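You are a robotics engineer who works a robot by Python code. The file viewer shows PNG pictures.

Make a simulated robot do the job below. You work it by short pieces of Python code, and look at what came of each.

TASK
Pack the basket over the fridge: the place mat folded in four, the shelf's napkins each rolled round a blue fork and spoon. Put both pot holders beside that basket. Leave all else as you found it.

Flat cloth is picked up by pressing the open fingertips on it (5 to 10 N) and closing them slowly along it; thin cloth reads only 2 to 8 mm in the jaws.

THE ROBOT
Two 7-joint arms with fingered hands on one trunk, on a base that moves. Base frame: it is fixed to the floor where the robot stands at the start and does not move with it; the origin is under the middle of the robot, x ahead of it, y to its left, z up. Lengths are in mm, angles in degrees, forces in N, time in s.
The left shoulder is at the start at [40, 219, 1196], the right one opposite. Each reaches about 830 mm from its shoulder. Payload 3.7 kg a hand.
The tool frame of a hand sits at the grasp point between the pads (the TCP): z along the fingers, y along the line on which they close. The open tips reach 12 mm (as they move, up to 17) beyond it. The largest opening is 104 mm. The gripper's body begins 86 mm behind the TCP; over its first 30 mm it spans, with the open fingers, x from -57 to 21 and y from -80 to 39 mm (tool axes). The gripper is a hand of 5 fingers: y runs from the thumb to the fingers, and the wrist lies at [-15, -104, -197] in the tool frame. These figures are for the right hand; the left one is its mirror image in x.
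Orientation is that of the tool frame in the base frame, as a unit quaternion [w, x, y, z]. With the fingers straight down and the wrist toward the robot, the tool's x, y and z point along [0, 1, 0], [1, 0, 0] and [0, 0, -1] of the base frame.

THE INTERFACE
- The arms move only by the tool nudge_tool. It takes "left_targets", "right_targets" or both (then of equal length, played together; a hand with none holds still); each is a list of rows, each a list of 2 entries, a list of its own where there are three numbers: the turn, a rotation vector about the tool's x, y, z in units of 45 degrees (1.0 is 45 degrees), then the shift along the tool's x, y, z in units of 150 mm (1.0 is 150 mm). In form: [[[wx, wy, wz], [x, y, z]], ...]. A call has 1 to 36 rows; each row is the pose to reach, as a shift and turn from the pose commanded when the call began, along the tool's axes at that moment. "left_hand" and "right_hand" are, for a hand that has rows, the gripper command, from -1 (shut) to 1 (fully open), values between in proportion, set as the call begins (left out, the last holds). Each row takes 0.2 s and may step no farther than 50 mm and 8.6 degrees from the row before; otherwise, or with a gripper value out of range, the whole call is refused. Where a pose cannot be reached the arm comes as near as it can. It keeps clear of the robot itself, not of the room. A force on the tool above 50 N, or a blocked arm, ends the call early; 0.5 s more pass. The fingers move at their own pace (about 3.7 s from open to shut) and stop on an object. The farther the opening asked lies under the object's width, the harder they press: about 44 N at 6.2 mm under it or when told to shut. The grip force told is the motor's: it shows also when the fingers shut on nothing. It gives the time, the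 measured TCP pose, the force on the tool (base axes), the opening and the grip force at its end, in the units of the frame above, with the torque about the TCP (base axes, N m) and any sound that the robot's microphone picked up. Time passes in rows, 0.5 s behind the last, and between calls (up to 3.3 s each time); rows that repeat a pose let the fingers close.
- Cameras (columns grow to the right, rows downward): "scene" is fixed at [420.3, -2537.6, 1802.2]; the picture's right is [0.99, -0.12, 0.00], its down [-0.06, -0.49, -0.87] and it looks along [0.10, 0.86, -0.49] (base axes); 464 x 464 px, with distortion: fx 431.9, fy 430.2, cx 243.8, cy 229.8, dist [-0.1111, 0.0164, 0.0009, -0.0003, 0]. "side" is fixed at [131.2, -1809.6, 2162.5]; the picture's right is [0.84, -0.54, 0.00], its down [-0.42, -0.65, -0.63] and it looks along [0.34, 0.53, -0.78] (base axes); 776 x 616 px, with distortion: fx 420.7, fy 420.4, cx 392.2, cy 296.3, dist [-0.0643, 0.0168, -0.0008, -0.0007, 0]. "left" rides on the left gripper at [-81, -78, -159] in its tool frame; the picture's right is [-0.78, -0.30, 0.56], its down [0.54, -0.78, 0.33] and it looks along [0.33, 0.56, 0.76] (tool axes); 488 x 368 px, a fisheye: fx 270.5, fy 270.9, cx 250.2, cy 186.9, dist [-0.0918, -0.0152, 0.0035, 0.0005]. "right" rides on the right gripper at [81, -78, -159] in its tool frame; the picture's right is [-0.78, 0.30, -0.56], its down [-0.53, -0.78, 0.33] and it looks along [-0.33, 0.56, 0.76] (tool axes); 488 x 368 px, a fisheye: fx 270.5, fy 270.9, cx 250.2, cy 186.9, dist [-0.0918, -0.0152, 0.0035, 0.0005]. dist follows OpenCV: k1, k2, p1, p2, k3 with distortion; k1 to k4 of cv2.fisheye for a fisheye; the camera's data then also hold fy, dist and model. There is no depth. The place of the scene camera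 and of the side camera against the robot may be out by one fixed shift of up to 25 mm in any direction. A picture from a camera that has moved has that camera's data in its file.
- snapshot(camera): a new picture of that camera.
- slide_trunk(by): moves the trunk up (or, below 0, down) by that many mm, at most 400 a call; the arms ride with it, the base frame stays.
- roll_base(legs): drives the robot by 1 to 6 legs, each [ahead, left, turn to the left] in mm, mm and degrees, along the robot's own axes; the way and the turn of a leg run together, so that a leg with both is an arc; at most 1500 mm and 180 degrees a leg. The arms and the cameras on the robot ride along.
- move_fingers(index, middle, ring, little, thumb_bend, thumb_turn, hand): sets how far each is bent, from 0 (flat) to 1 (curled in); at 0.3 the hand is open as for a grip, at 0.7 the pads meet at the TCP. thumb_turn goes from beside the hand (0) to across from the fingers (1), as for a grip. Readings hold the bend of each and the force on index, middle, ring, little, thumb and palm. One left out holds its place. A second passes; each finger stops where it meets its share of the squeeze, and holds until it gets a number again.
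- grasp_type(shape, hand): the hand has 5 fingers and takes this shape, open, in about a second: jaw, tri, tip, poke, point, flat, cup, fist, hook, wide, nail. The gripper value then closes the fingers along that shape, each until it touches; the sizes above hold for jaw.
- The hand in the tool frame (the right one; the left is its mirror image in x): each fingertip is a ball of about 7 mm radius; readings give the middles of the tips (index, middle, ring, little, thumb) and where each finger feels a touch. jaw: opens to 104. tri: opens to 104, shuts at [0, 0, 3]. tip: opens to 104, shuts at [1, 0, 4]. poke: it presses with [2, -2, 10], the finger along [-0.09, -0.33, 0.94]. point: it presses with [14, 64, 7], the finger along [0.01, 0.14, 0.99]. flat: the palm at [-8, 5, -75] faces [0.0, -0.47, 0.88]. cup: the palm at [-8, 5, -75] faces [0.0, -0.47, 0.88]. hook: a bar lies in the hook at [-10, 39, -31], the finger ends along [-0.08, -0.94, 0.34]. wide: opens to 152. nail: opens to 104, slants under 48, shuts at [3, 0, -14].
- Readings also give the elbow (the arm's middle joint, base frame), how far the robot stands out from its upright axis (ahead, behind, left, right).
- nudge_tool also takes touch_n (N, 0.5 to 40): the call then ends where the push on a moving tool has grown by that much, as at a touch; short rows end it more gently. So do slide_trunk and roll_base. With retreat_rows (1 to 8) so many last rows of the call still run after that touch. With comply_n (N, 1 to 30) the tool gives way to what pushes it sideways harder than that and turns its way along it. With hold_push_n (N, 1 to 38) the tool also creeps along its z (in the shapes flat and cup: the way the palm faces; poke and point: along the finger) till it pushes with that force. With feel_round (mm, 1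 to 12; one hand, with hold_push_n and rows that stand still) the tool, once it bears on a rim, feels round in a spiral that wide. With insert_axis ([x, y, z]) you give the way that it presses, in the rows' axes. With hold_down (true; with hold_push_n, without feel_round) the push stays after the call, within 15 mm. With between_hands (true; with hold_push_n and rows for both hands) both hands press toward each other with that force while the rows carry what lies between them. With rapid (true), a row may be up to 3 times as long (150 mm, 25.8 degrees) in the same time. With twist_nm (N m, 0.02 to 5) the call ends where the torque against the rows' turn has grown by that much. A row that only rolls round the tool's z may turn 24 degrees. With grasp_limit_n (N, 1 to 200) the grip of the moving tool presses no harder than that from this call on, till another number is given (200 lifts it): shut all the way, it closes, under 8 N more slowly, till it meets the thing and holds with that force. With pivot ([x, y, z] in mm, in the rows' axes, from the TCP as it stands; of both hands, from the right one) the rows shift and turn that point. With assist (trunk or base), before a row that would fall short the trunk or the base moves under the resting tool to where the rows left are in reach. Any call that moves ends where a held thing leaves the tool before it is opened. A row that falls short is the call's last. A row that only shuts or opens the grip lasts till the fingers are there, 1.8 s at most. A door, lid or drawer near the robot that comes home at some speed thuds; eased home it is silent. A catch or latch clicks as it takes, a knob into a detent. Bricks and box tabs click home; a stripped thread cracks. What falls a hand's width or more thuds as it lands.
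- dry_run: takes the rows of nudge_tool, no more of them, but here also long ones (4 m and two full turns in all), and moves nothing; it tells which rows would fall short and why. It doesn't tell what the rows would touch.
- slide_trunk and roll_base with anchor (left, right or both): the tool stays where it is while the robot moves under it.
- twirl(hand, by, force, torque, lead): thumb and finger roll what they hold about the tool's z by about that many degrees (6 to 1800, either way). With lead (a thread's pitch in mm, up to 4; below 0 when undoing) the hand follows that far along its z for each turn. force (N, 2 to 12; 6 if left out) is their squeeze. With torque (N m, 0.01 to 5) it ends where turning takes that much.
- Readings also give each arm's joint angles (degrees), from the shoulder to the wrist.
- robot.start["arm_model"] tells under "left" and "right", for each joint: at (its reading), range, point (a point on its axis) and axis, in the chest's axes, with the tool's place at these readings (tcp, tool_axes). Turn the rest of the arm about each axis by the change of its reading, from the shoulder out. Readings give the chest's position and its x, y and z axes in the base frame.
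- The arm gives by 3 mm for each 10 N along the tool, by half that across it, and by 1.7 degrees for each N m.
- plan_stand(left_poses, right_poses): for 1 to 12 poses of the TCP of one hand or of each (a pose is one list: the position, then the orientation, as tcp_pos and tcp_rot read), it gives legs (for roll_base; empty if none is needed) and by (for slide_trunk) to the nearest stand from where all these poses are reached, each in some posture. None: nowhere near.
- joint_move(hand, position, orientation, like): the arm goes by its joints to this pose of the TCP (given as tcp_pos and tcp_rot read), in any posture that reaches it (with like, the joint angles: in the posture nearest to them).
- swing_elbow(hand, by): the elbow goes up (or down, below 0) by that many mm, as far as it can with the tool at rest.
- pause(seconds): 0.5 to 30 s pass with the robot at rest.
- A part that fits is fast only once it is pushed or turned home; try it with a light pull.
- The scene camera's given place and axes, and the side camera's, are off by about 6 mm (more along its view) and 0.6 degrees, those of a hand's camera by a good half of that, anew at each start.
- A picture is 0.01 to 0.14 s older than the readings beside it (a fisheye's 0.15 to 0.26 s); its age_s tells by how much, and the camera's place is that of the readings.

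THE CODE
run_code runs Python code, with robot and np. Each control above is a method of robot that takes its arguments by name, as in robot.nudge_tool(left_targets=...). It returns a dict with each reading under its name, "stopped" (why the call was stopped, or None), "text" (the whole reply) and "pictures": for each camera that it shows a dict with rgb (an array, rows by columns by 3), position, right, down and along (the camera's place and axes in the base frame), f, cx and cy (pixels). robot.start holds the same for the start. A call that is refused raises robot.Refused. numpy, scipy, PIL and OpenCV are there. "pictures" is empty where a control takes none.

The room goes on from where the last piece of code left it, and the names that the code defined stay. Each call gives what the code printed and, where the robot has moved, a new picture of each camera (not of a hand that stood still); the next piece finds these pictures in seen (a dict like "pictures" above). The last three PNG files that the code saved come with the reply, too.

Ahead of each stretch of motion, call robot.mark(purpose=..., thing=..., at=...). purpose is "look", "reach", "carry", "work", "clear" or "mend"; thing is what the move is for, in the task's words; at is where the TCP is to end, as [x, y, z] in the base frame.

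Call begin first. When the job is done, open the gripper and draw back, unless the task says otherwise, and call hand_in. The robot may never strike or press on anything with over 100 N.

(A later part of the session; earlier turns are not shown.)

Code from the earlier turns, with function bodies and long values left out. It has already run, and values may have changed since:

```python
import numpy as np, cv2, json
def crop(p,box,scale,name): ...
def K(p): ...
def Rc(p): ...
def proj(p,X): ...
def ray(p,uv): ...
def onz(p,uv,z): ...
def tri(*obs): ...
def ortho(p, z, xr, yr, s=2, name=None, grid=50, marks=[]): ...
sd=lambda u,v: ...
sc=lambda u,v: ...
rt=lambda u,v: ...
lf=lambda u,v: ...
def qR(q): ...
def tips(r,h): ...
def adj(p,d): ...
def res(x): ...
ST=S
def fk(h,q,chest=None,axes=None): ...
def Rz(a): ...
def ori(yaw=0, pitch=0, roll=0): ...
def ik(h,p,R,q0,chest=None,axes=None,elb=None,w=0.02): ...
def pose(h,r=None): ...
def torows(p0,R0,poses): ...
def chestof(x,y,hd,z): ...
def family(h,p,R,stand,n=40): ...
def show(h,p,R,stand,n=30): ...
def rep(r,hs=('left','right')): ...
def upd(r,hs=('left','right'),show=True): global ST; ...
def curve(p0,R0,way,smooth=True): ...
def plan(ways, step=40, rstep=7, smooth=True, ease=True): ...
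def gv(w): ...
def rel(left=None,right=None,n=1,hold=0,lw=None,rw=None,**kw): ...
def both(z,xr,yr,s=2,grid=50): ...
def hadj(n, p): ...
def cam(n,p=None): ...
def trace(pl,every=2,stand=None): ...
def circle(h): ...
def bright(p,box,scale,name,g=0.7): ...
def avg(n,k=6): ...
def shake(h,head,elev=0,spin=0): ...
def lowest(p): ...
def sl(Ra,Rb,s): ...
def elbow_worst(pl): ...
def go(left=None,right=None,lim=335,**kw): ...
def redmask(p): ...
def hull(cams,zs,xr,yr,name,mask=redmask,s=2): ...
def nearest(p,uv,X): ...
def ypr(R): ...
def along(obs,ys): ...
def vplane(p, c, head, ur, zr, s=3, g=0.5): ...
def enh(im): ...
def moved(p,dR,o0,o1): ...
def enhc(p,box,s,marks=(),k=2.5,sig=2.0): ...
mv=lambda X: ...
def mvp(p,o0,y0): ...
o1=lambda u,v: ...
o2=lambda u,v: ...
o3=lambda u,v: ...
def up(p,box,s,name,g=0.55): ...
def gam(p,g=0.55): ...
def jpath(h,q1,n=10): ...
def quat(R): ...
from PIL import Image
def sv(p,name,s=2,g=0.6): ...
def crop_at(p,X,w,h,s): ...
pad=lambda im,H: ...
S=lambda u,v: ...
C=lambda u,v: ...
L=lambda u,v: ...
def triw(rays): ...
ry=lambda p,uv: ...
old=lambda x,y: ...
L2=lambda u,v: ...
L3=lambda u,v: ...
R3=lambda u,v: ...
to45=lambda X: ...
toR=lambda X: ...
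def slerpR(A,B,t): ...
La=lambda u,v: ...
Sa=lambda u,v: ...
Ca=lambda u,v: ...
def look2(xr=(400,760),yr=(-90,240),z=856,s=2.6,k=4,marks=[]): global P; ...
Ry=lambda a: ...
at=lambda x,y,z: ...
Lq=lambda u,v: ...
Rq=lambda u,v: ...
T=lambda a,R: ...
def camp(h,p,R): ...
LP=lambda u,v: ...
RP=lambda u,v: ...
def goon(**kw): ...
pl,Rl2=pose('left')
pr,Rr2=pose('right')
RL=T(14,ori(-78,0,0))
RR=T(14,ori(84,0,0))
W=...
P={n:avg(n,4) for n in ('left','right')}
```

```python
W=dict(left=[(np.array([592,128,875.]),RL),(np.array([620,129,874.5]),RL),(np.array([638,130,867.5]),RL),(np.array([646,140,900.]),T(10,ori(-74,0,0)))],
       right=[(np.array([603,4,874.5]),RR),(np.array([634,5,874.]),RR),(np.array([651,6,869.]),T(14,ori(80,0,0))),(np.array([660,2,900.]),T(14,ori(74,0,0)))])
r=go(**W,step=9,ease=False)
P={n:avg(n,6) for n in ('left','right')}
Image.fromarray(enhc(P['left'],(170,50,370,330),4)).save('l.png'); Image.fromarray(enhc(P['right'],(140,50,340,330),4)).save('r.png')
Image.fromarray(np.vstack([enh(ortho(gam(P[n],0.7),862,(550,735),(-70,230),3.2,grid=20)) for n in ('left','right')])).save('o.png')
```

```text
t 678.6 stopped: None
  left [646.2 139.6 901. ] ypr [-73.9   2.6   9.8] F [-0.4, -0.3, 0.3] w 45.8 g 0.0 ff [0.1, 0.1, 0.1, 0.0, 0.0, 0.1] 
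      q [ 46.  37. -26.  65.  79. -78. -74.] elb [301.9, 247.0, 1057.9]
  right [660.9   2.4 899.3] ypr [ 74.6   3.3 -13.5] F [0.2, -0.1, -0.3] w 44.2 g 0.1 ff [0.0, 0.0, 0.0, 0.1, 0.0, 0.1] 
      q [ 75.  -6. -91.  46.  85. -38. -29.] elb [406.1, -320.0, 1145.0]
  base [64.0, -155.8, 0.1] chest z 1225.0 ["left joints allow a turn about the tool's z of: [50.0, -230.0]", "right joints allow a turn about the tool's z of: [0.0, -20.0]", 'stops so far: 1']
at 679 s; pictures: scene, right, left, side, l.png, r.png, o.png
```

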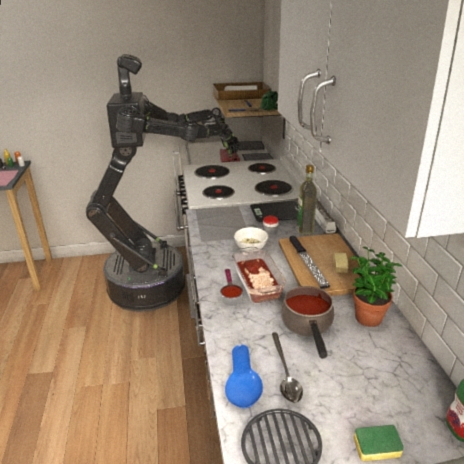

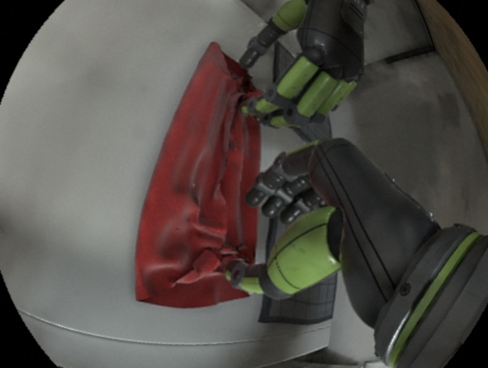

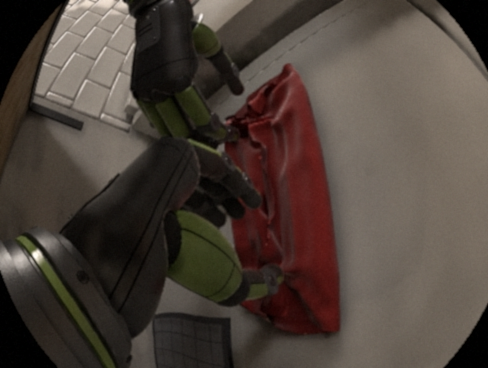

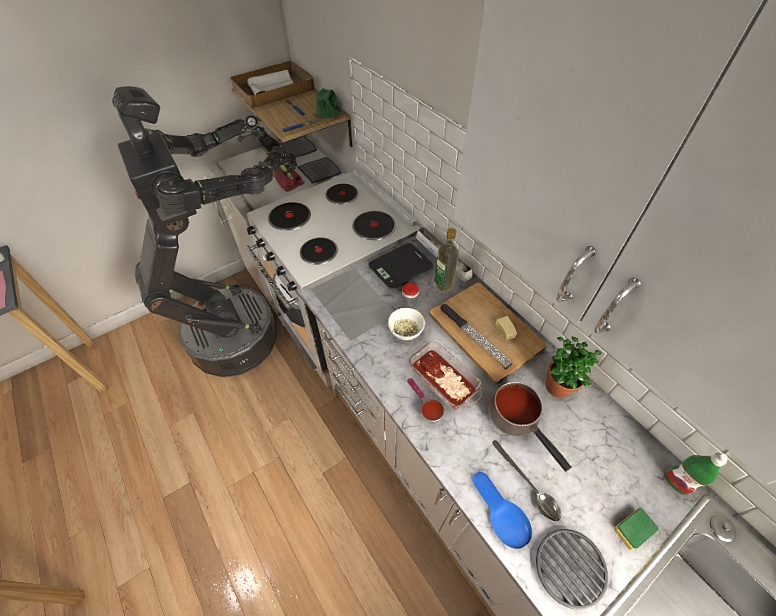

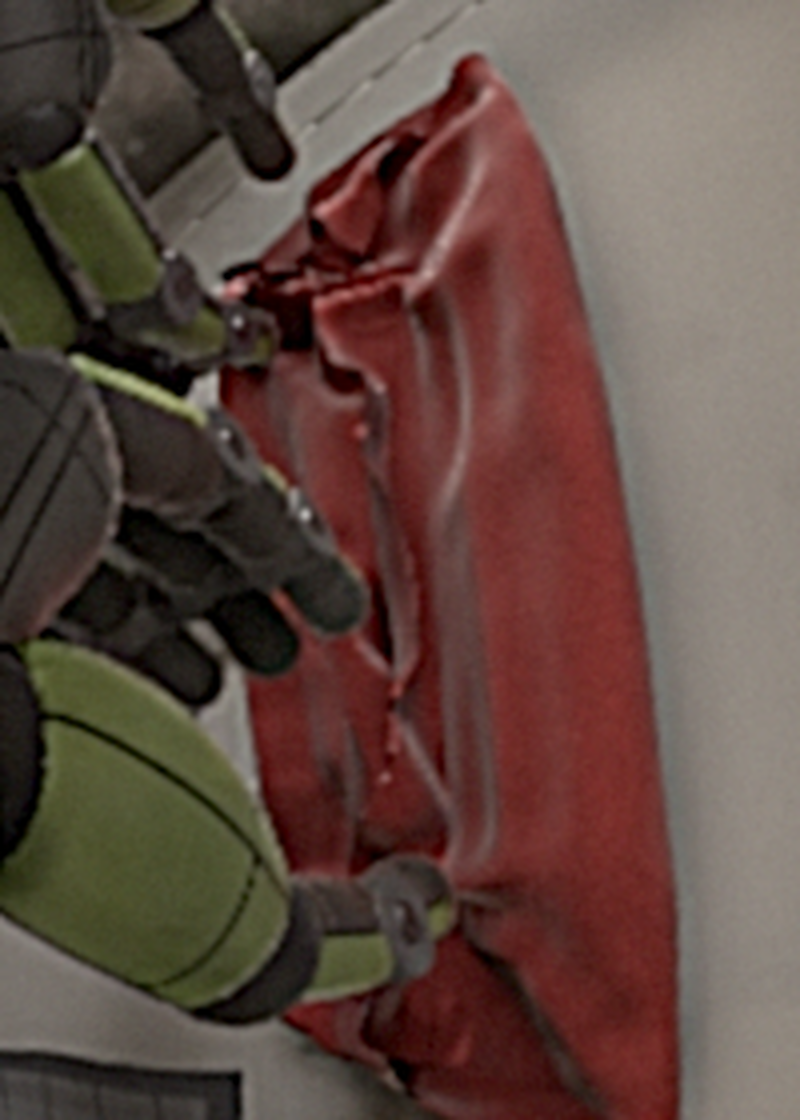

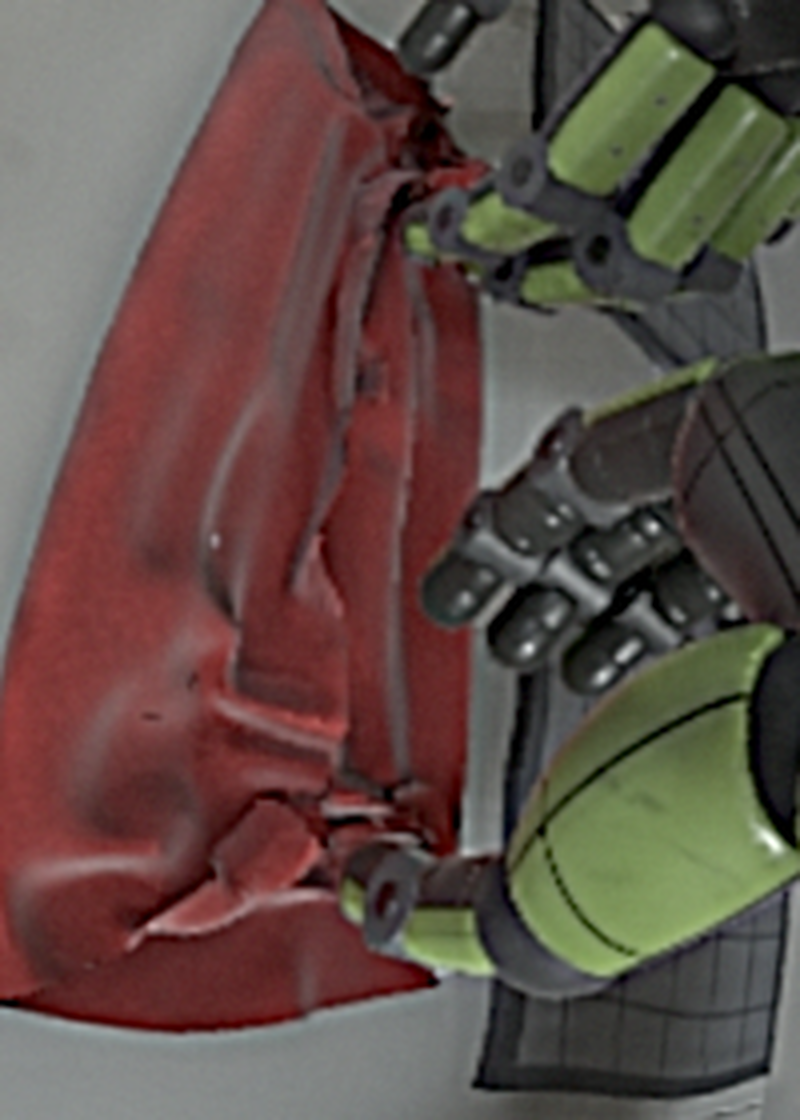

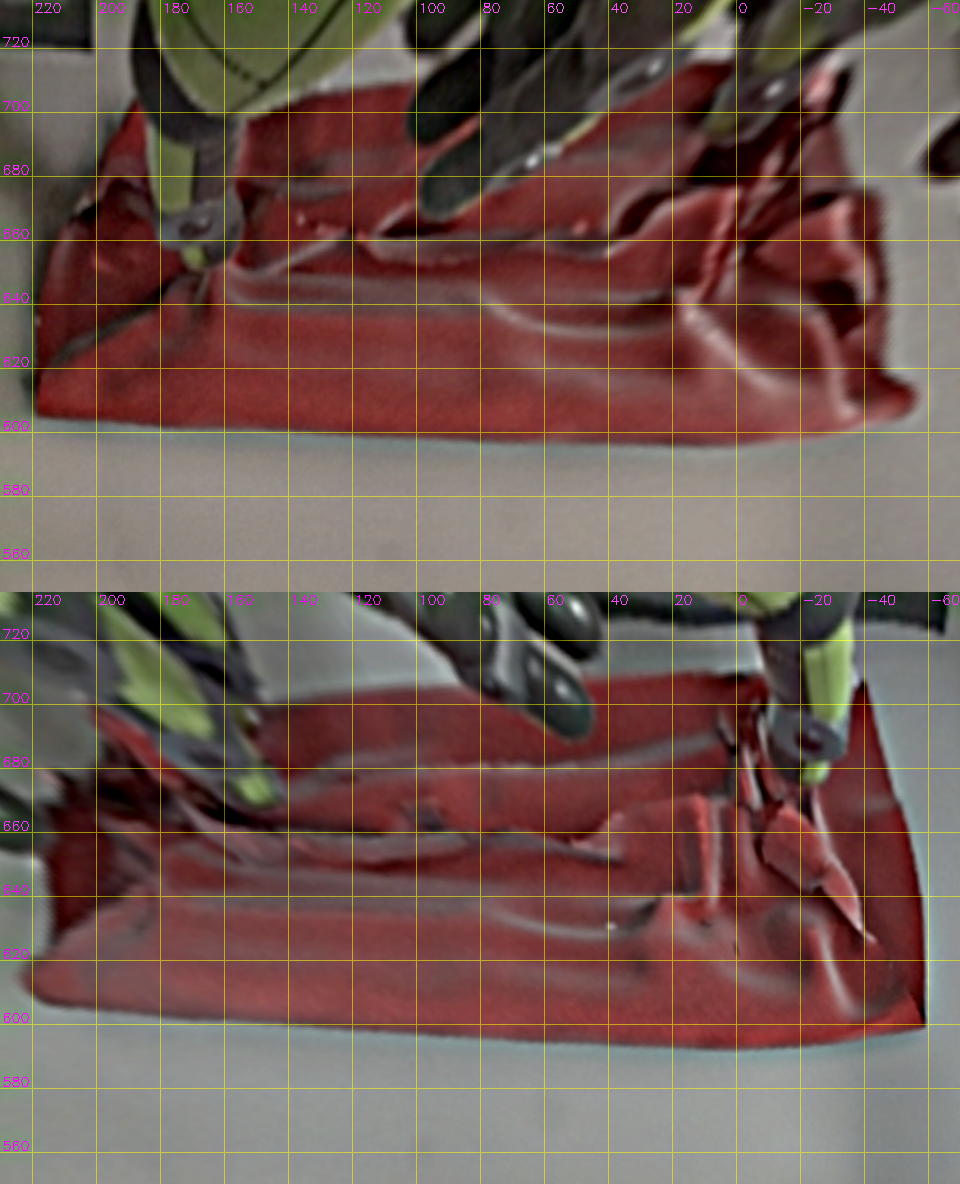

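```python
robot.mark(purpose='reach',thing='red napkin',at=[684,175,903])
W=dict(left=[(np.array([684,176,906.]),T(8,ori(-64,2,0)))],right=[(np.array([692,-4,905.]),T(14,ori(62,2,0)))])
r=go(**W,step=14,lw=40,rw=36)
P={n:avg(n,8) for n in ('left','right')}
Image.fromarray(enhc(P['left'],(200,50,400,320),4.4)).save('l.png'); Image.fromarray(enhc(P['right'],(110,20,310,300),4.4)).save('r.png')
Image.fromarray(np.vstack([enh(ortho(gam(P[n],0.7),864,(580,735),(-70,240),3.4,grid=20)) for n in ('left','right')])).save('o.png')
```

```text
t 680.1 stopped: None
  left [683.6 177.1 906. ] ypr [-64.5   5.7   7.1] F [-0.2, -0.4, 0.3] w 39.8 g 0.0 ff [0.0, 0.0, 0.0, 0.1, 0.0, 0.0] 
      q [ 53.  34. -25.  48.  79. -76. -76.] elb [329.1, 234.9, 1079.9]
  right [691.7  -3.7 905.8] ypr [ 62.9   8.6 -12.5] F [0.5, 0.0, -0.1] w 34.9 g 0.0 ff [0.0, 0.0, 0.1, 0.1, 0.1, 0.0] 
      q [ 75.  -6. -92.  44.  77. -32. -13.] elb [406.9, -322.0, 1146.0]
  base [64.0, -155.8, 0.1] chest z 1225.0 ["left joints allow a turn about the tool's z of: [20.0, -190.0]", "right joints allow a turn about the tool's z of: [0.0, 0.0]", 'stops so far: 1']
at 680 s; pictures: scene, right, left, side, l.png, r.png, o.png
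```

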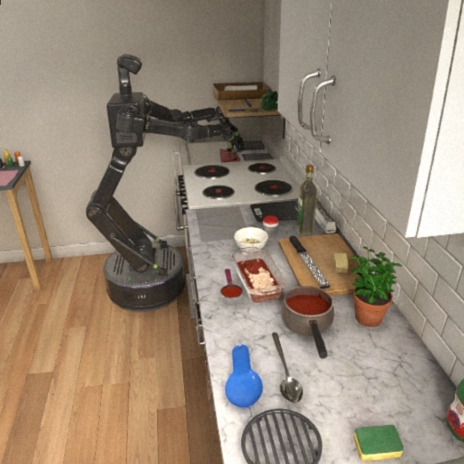

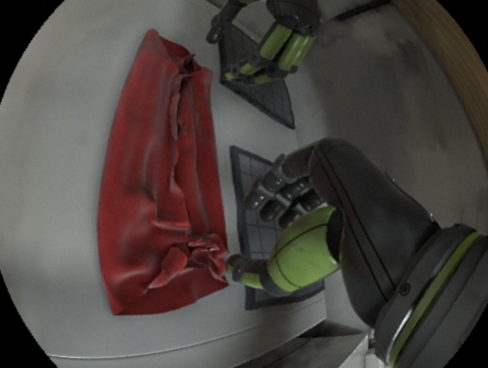

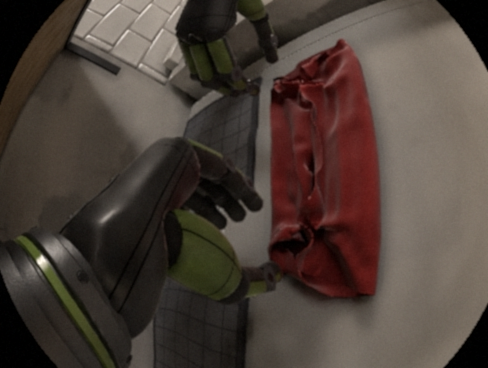

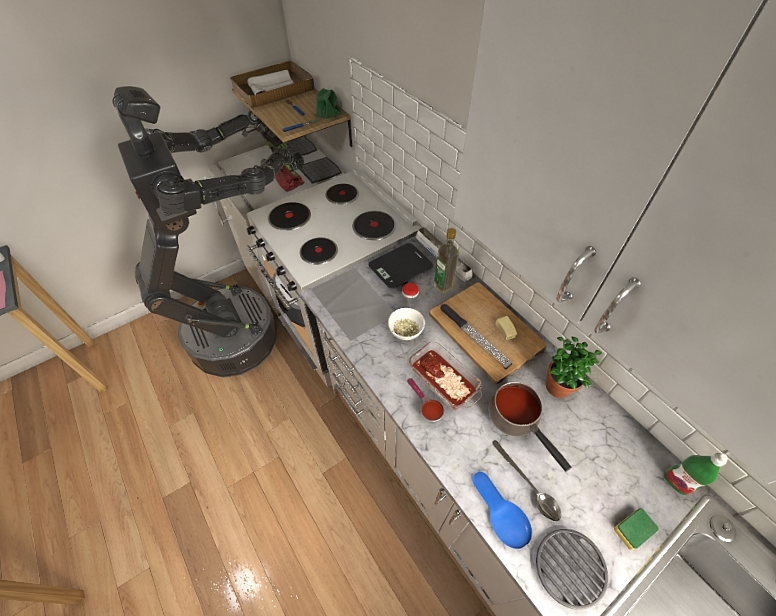

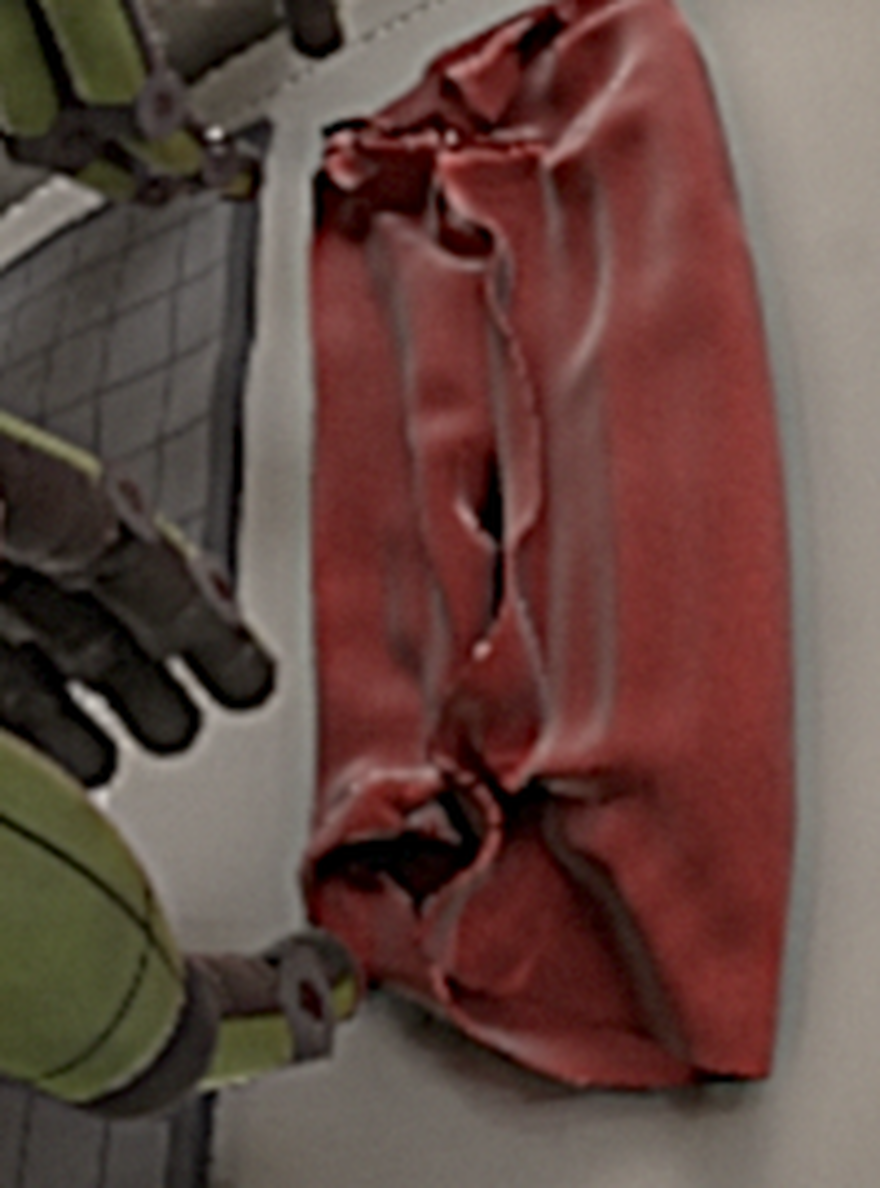

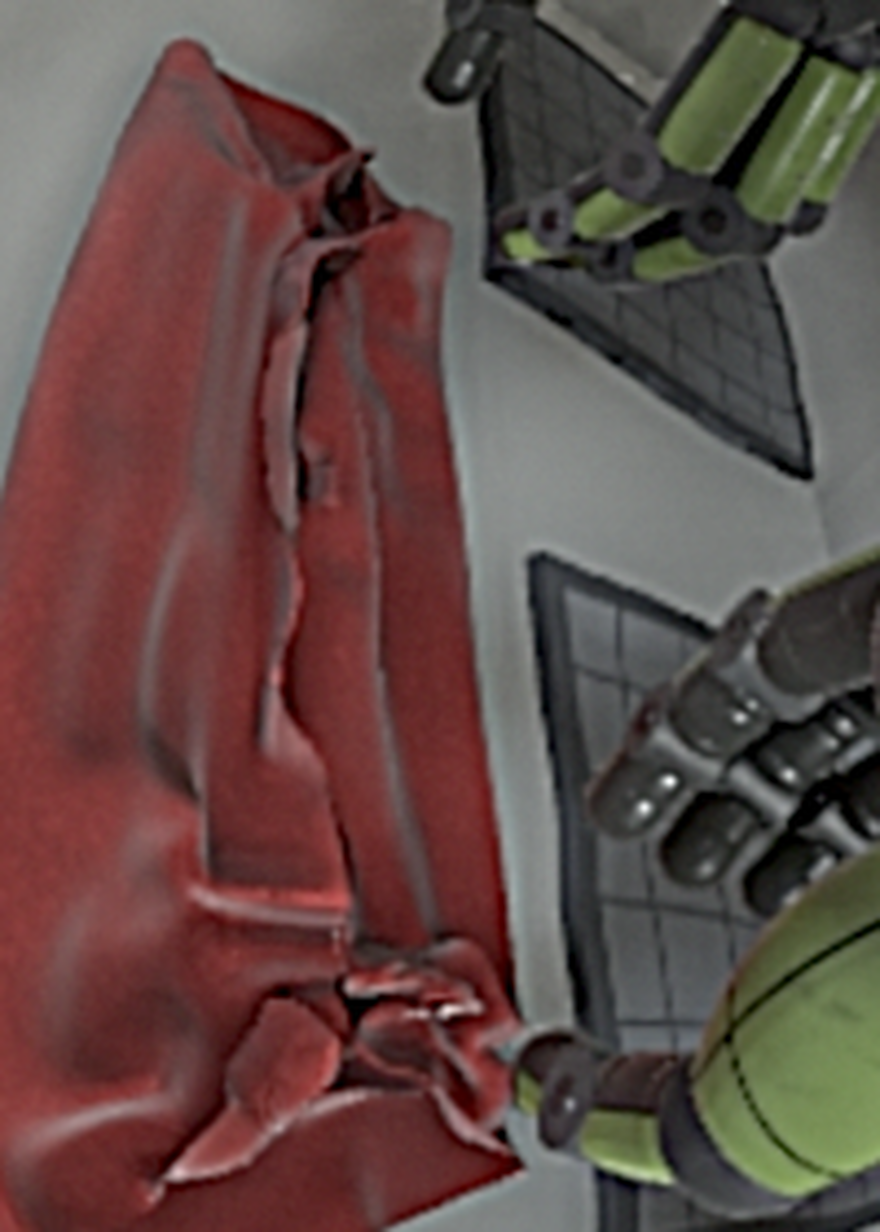

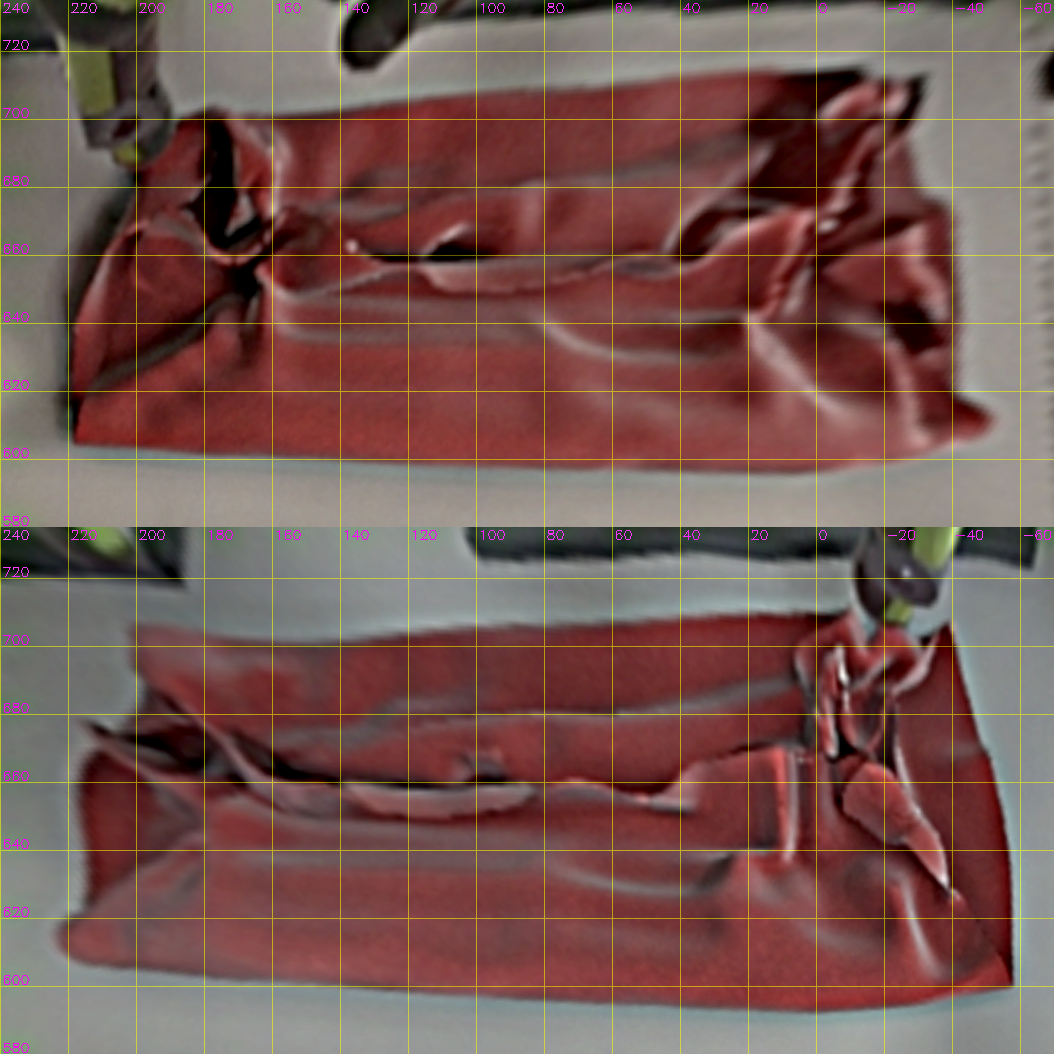

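```python
W=dict(left=[(np.array([691,172,888.]),T(8,ori(-68,2,0))),(np.array([691,172,869.]),T(8,ori(-68,2,0)))],right=[(np.array([694,-5,888.]),T(15,ori(63,2,0))),(np.array([694,-5,868.5]),T(15,ori(63,2,0)))])
r=go(**W,step=10,lw=32,rw=30)
r=rel(left=(0,0,0),right=(0,0,0),hold=4,lw=0,rw=0)
robot.mark(purpose='work',thing='red napkin',at=[680,168,910])
pl,Rl=pose('left'); pr,Rr=pose('right')
W=dict(left=[(np.array([697,169,884.]),Rl),(np.array([682,167,908.]),Rl)],right=[(np.array([695,-3,884.]),Rr),(np.array([680,-2,906.]),Rr)])
r=go(**W,step=9)
P={n:avg(n,5) for n in ('left','right')}
Image.fromarray(enhc(P['left'],(200,50,400,320),4)).save('l.png'); Image.fromarray(enhc(P['right'],(110,30,310,300),4)).save('r.png')
Image.fromarray(np.vstack([enh(ortho(gam(P[n],0.7),862,(570,735),(-70,240),3.2,grid=20)) for n in ('left','right')])).save('o.png')
```

```text
t 681.6 stopped: None
  left [691.6 171.9 868.7] ypr [-68.6   5.2   7.6] F [0.0, -0.3, 0.7] w 31.6 g 0.0 ff [0.1, 0.1, 0.0, 0.1, 0.0, 0.0] 
      q [ 57.  29. -26.  34.  78. -75. -88.] elb [348.2, 211.1, 1086.0]
  right [694.2  -5.  868.2] ypr [ 64.2   8.8 -13.5] F [0.0, -0.1, 0.1] w 30.0 g 0.1 ff [0.0, 0.1, 0.1, 0.1, 0.0, 0.0] 
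      q [ 70.  -9. -90.  36.  80. -29. -24.] elb [396.0, -307.1, 1121.9]
  base [64.0, -155.8, 0.1] chest z 1225.0 ["left joints allow a turn about the tool's z of: [0.0, -180.0]", "right joints allow a turn about the tool's z of: [0.0, 0.0]", 'stops so far: 1']
t 684.6 stopped: None
  left [691.6 172.  869. ] ypr [-68.6   5.2   7.6] F [0.1, -0.2, 1.6] w 0.0 g 43.8 ff [0.1, 0.0, 0.1, 0.1, 0.0, 0.1] 
      q [ 57.  29. -26.  34.  78. -75. -88.] elb [349.0, 210.8, 1086.2]
  right [694.2  -5.2 868.2] ypr [ 64.2   8.7 -13.5] F [0.3, -0.1, 0.1] w 0.0 g 44.3 ff [0.0, 0.0, 0.0, 0.0, 0.0, 0.0] 
      q [ 70.  -9. -90.  36.  80. -29. -24.] elb [396.0, -307.1, 1121.9]
  base [64.0, -155.8, 0.1] chest z 1225.0 ["left joints allow a turn about the tool's z of: [0.0, -180.0]", "right joints allow a turn about the tool's z of: [0.0, 0.0]", 'stops so far: 1']
t 686.3 stopped: None
  left [682.  165.9 907.6] ypr [-68.5   5.2   7.7] F [-0.2, -0.2, 0.1] w 0.0 g 44.3 ff [0.1, 0.1, 0.0, 0.0, 0.0, 0.0] 
      q [ 54.  33. -25.  48.  78. -78. -79.] elb [333.1, 229.8, 1081.0]
  right [679.7  -2.3 905.9] ypr [ 64.3   8.7 -13.6] F [0.1, 0.2, 0.1] w 0.0 g 43.6 ff [0.1, 0.0, 0.1, 0.0, 0.0, 0.0] 
      q [ 75.  -4. -92.  50.  72. -32.  -9.] elb [408.0, -333.0, 1142.9]
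  base [64.0, -155.8, 0.1] chest z 1225.0 ["left joints allow a turn about the tool's z of: [20.0, -190.0]", "right joints allow a turn about the tool's z of: [0.0, 0.0]", 'stops so far: 1']
at 686 s; pictures: scene, right, left, side, l.png, r.png, o.png
```

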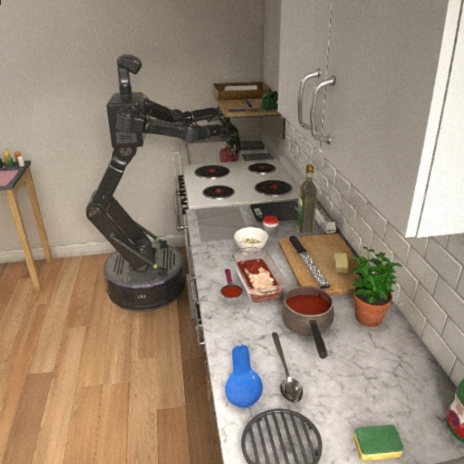

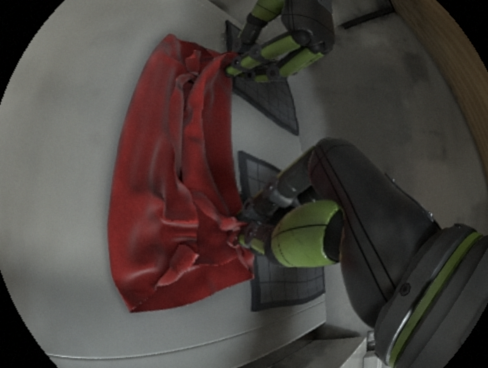

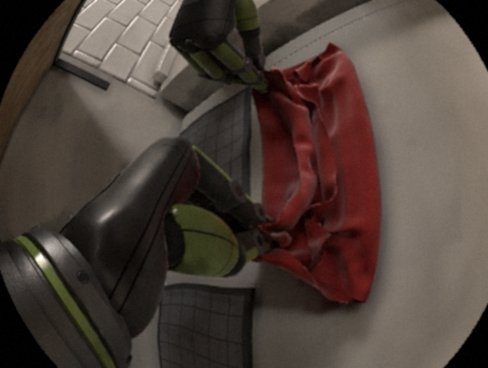

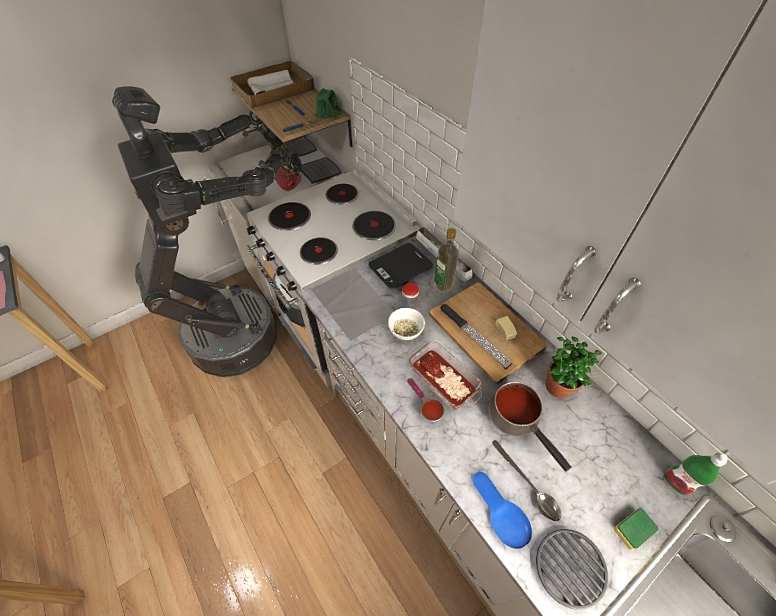

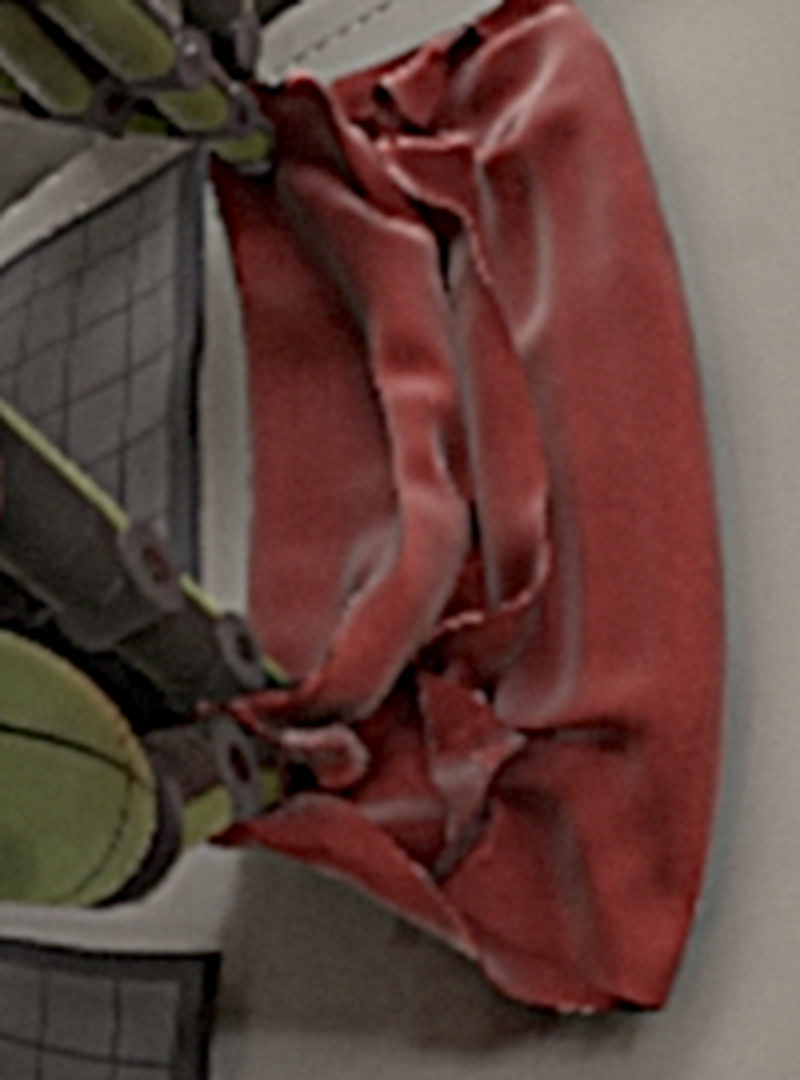

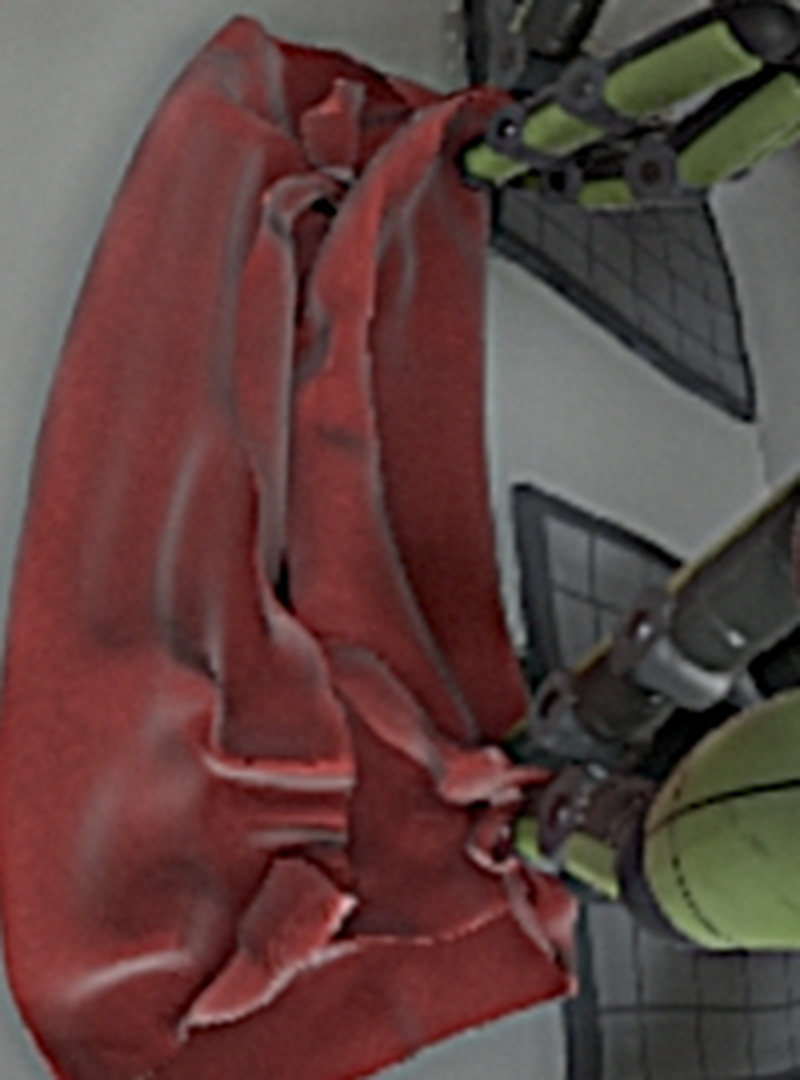

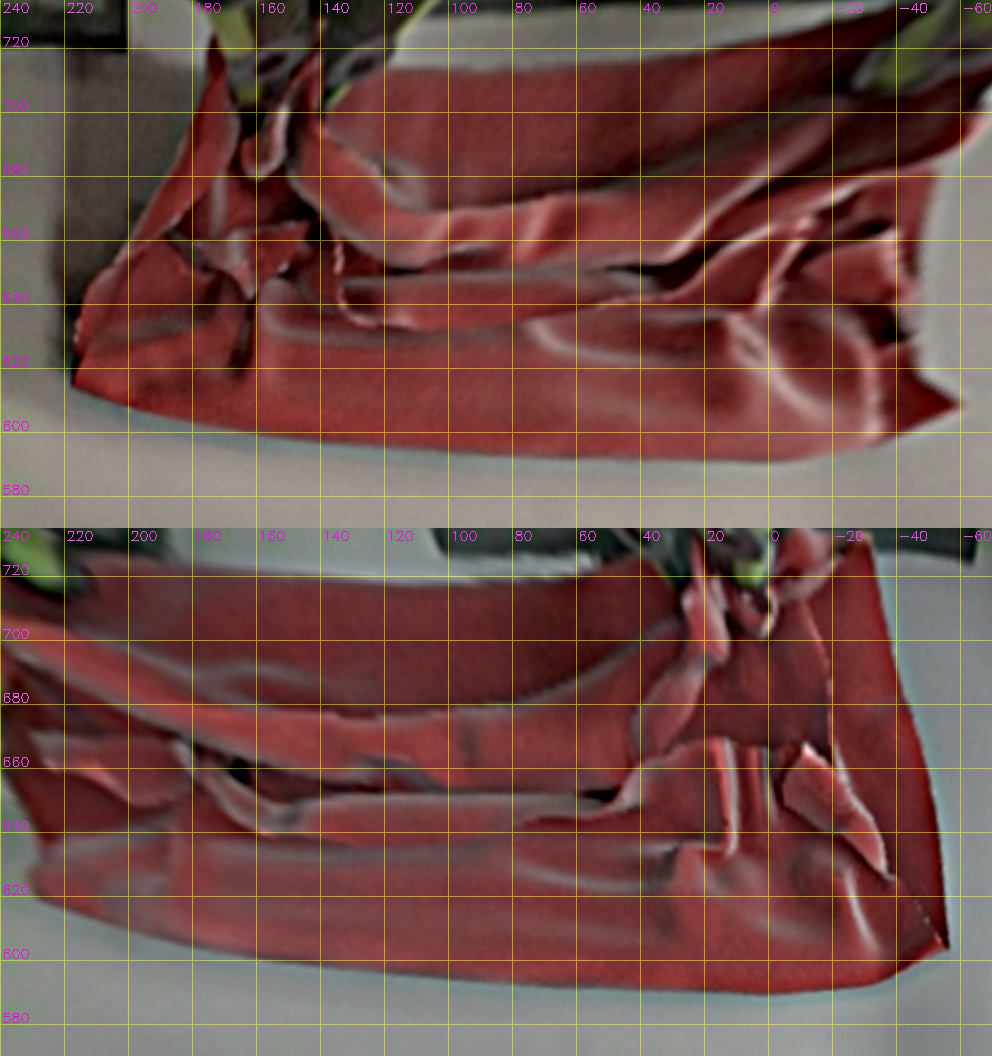

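```python
robot.mark(purpose='work',thing='red napkin',at=[648,172,934])
W=dict(left=[(np.array([672,171,924.]),T(4,Rl)),(np.array([650,172,936.]),T(7,Rl))],right=[(np.array([668,-6,920.]),T(2,Rr)),(np.array([646,-7,931.]),T(3,Rr))])
r=go(**W,step=9)
P={n:avg(n,5) for n in ('left','right')}
Image.fromarray(enhc(P['left'],(200,50,400,320),4)).save('l.png'); Image.fromarray(enhc(P['right'],(110,30,310,300),4)).save('r.png')
Image.fromarray(np.vstack([enh(ortho(gam(P[n],0.7),862,(560,725),(-70,240),3.2,grid=20)) for n in ('left','right')])).save('o.png')
```

```text
t 688.3 stopped: None
  left [649.6 172.6 936.2] ypr [-69.2   7.3  13.8] F [0.0, -0.6, 0.2] w 0.0 g 44.1 ff [0.1, 0.0, 0.0, 0.1, 0.0, 0.0] 
      q [ 43.  42. -22.  70.  83. -75. -72.] elb [282.1, 272.0, 1064.1]
  right [646.   -7.2 931.5] ypr [ 64.6  10.2 -15.9] F [0.2, 0.3, 0.0] w 0.0 g 43.8 ff [0.1, 0.1, 0.0, 0.1, 0.0, 0.0] 
      q [ 78.   3. -95.  68.  56. -35.  13.] elb [414.0, -372.0, 1158.0]
  base [64.0, -155.8, 0.1] chest z 1224.9 ["left joints allow a turn about the tool's z of: [100.0, -260.0]", "right joints allow a turn about the tool's z of: [90.0, -10.0]", 'stops so far: 1']
at 688 s; pictures: scene, right, left, side, l.png, r.png, o.png
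```

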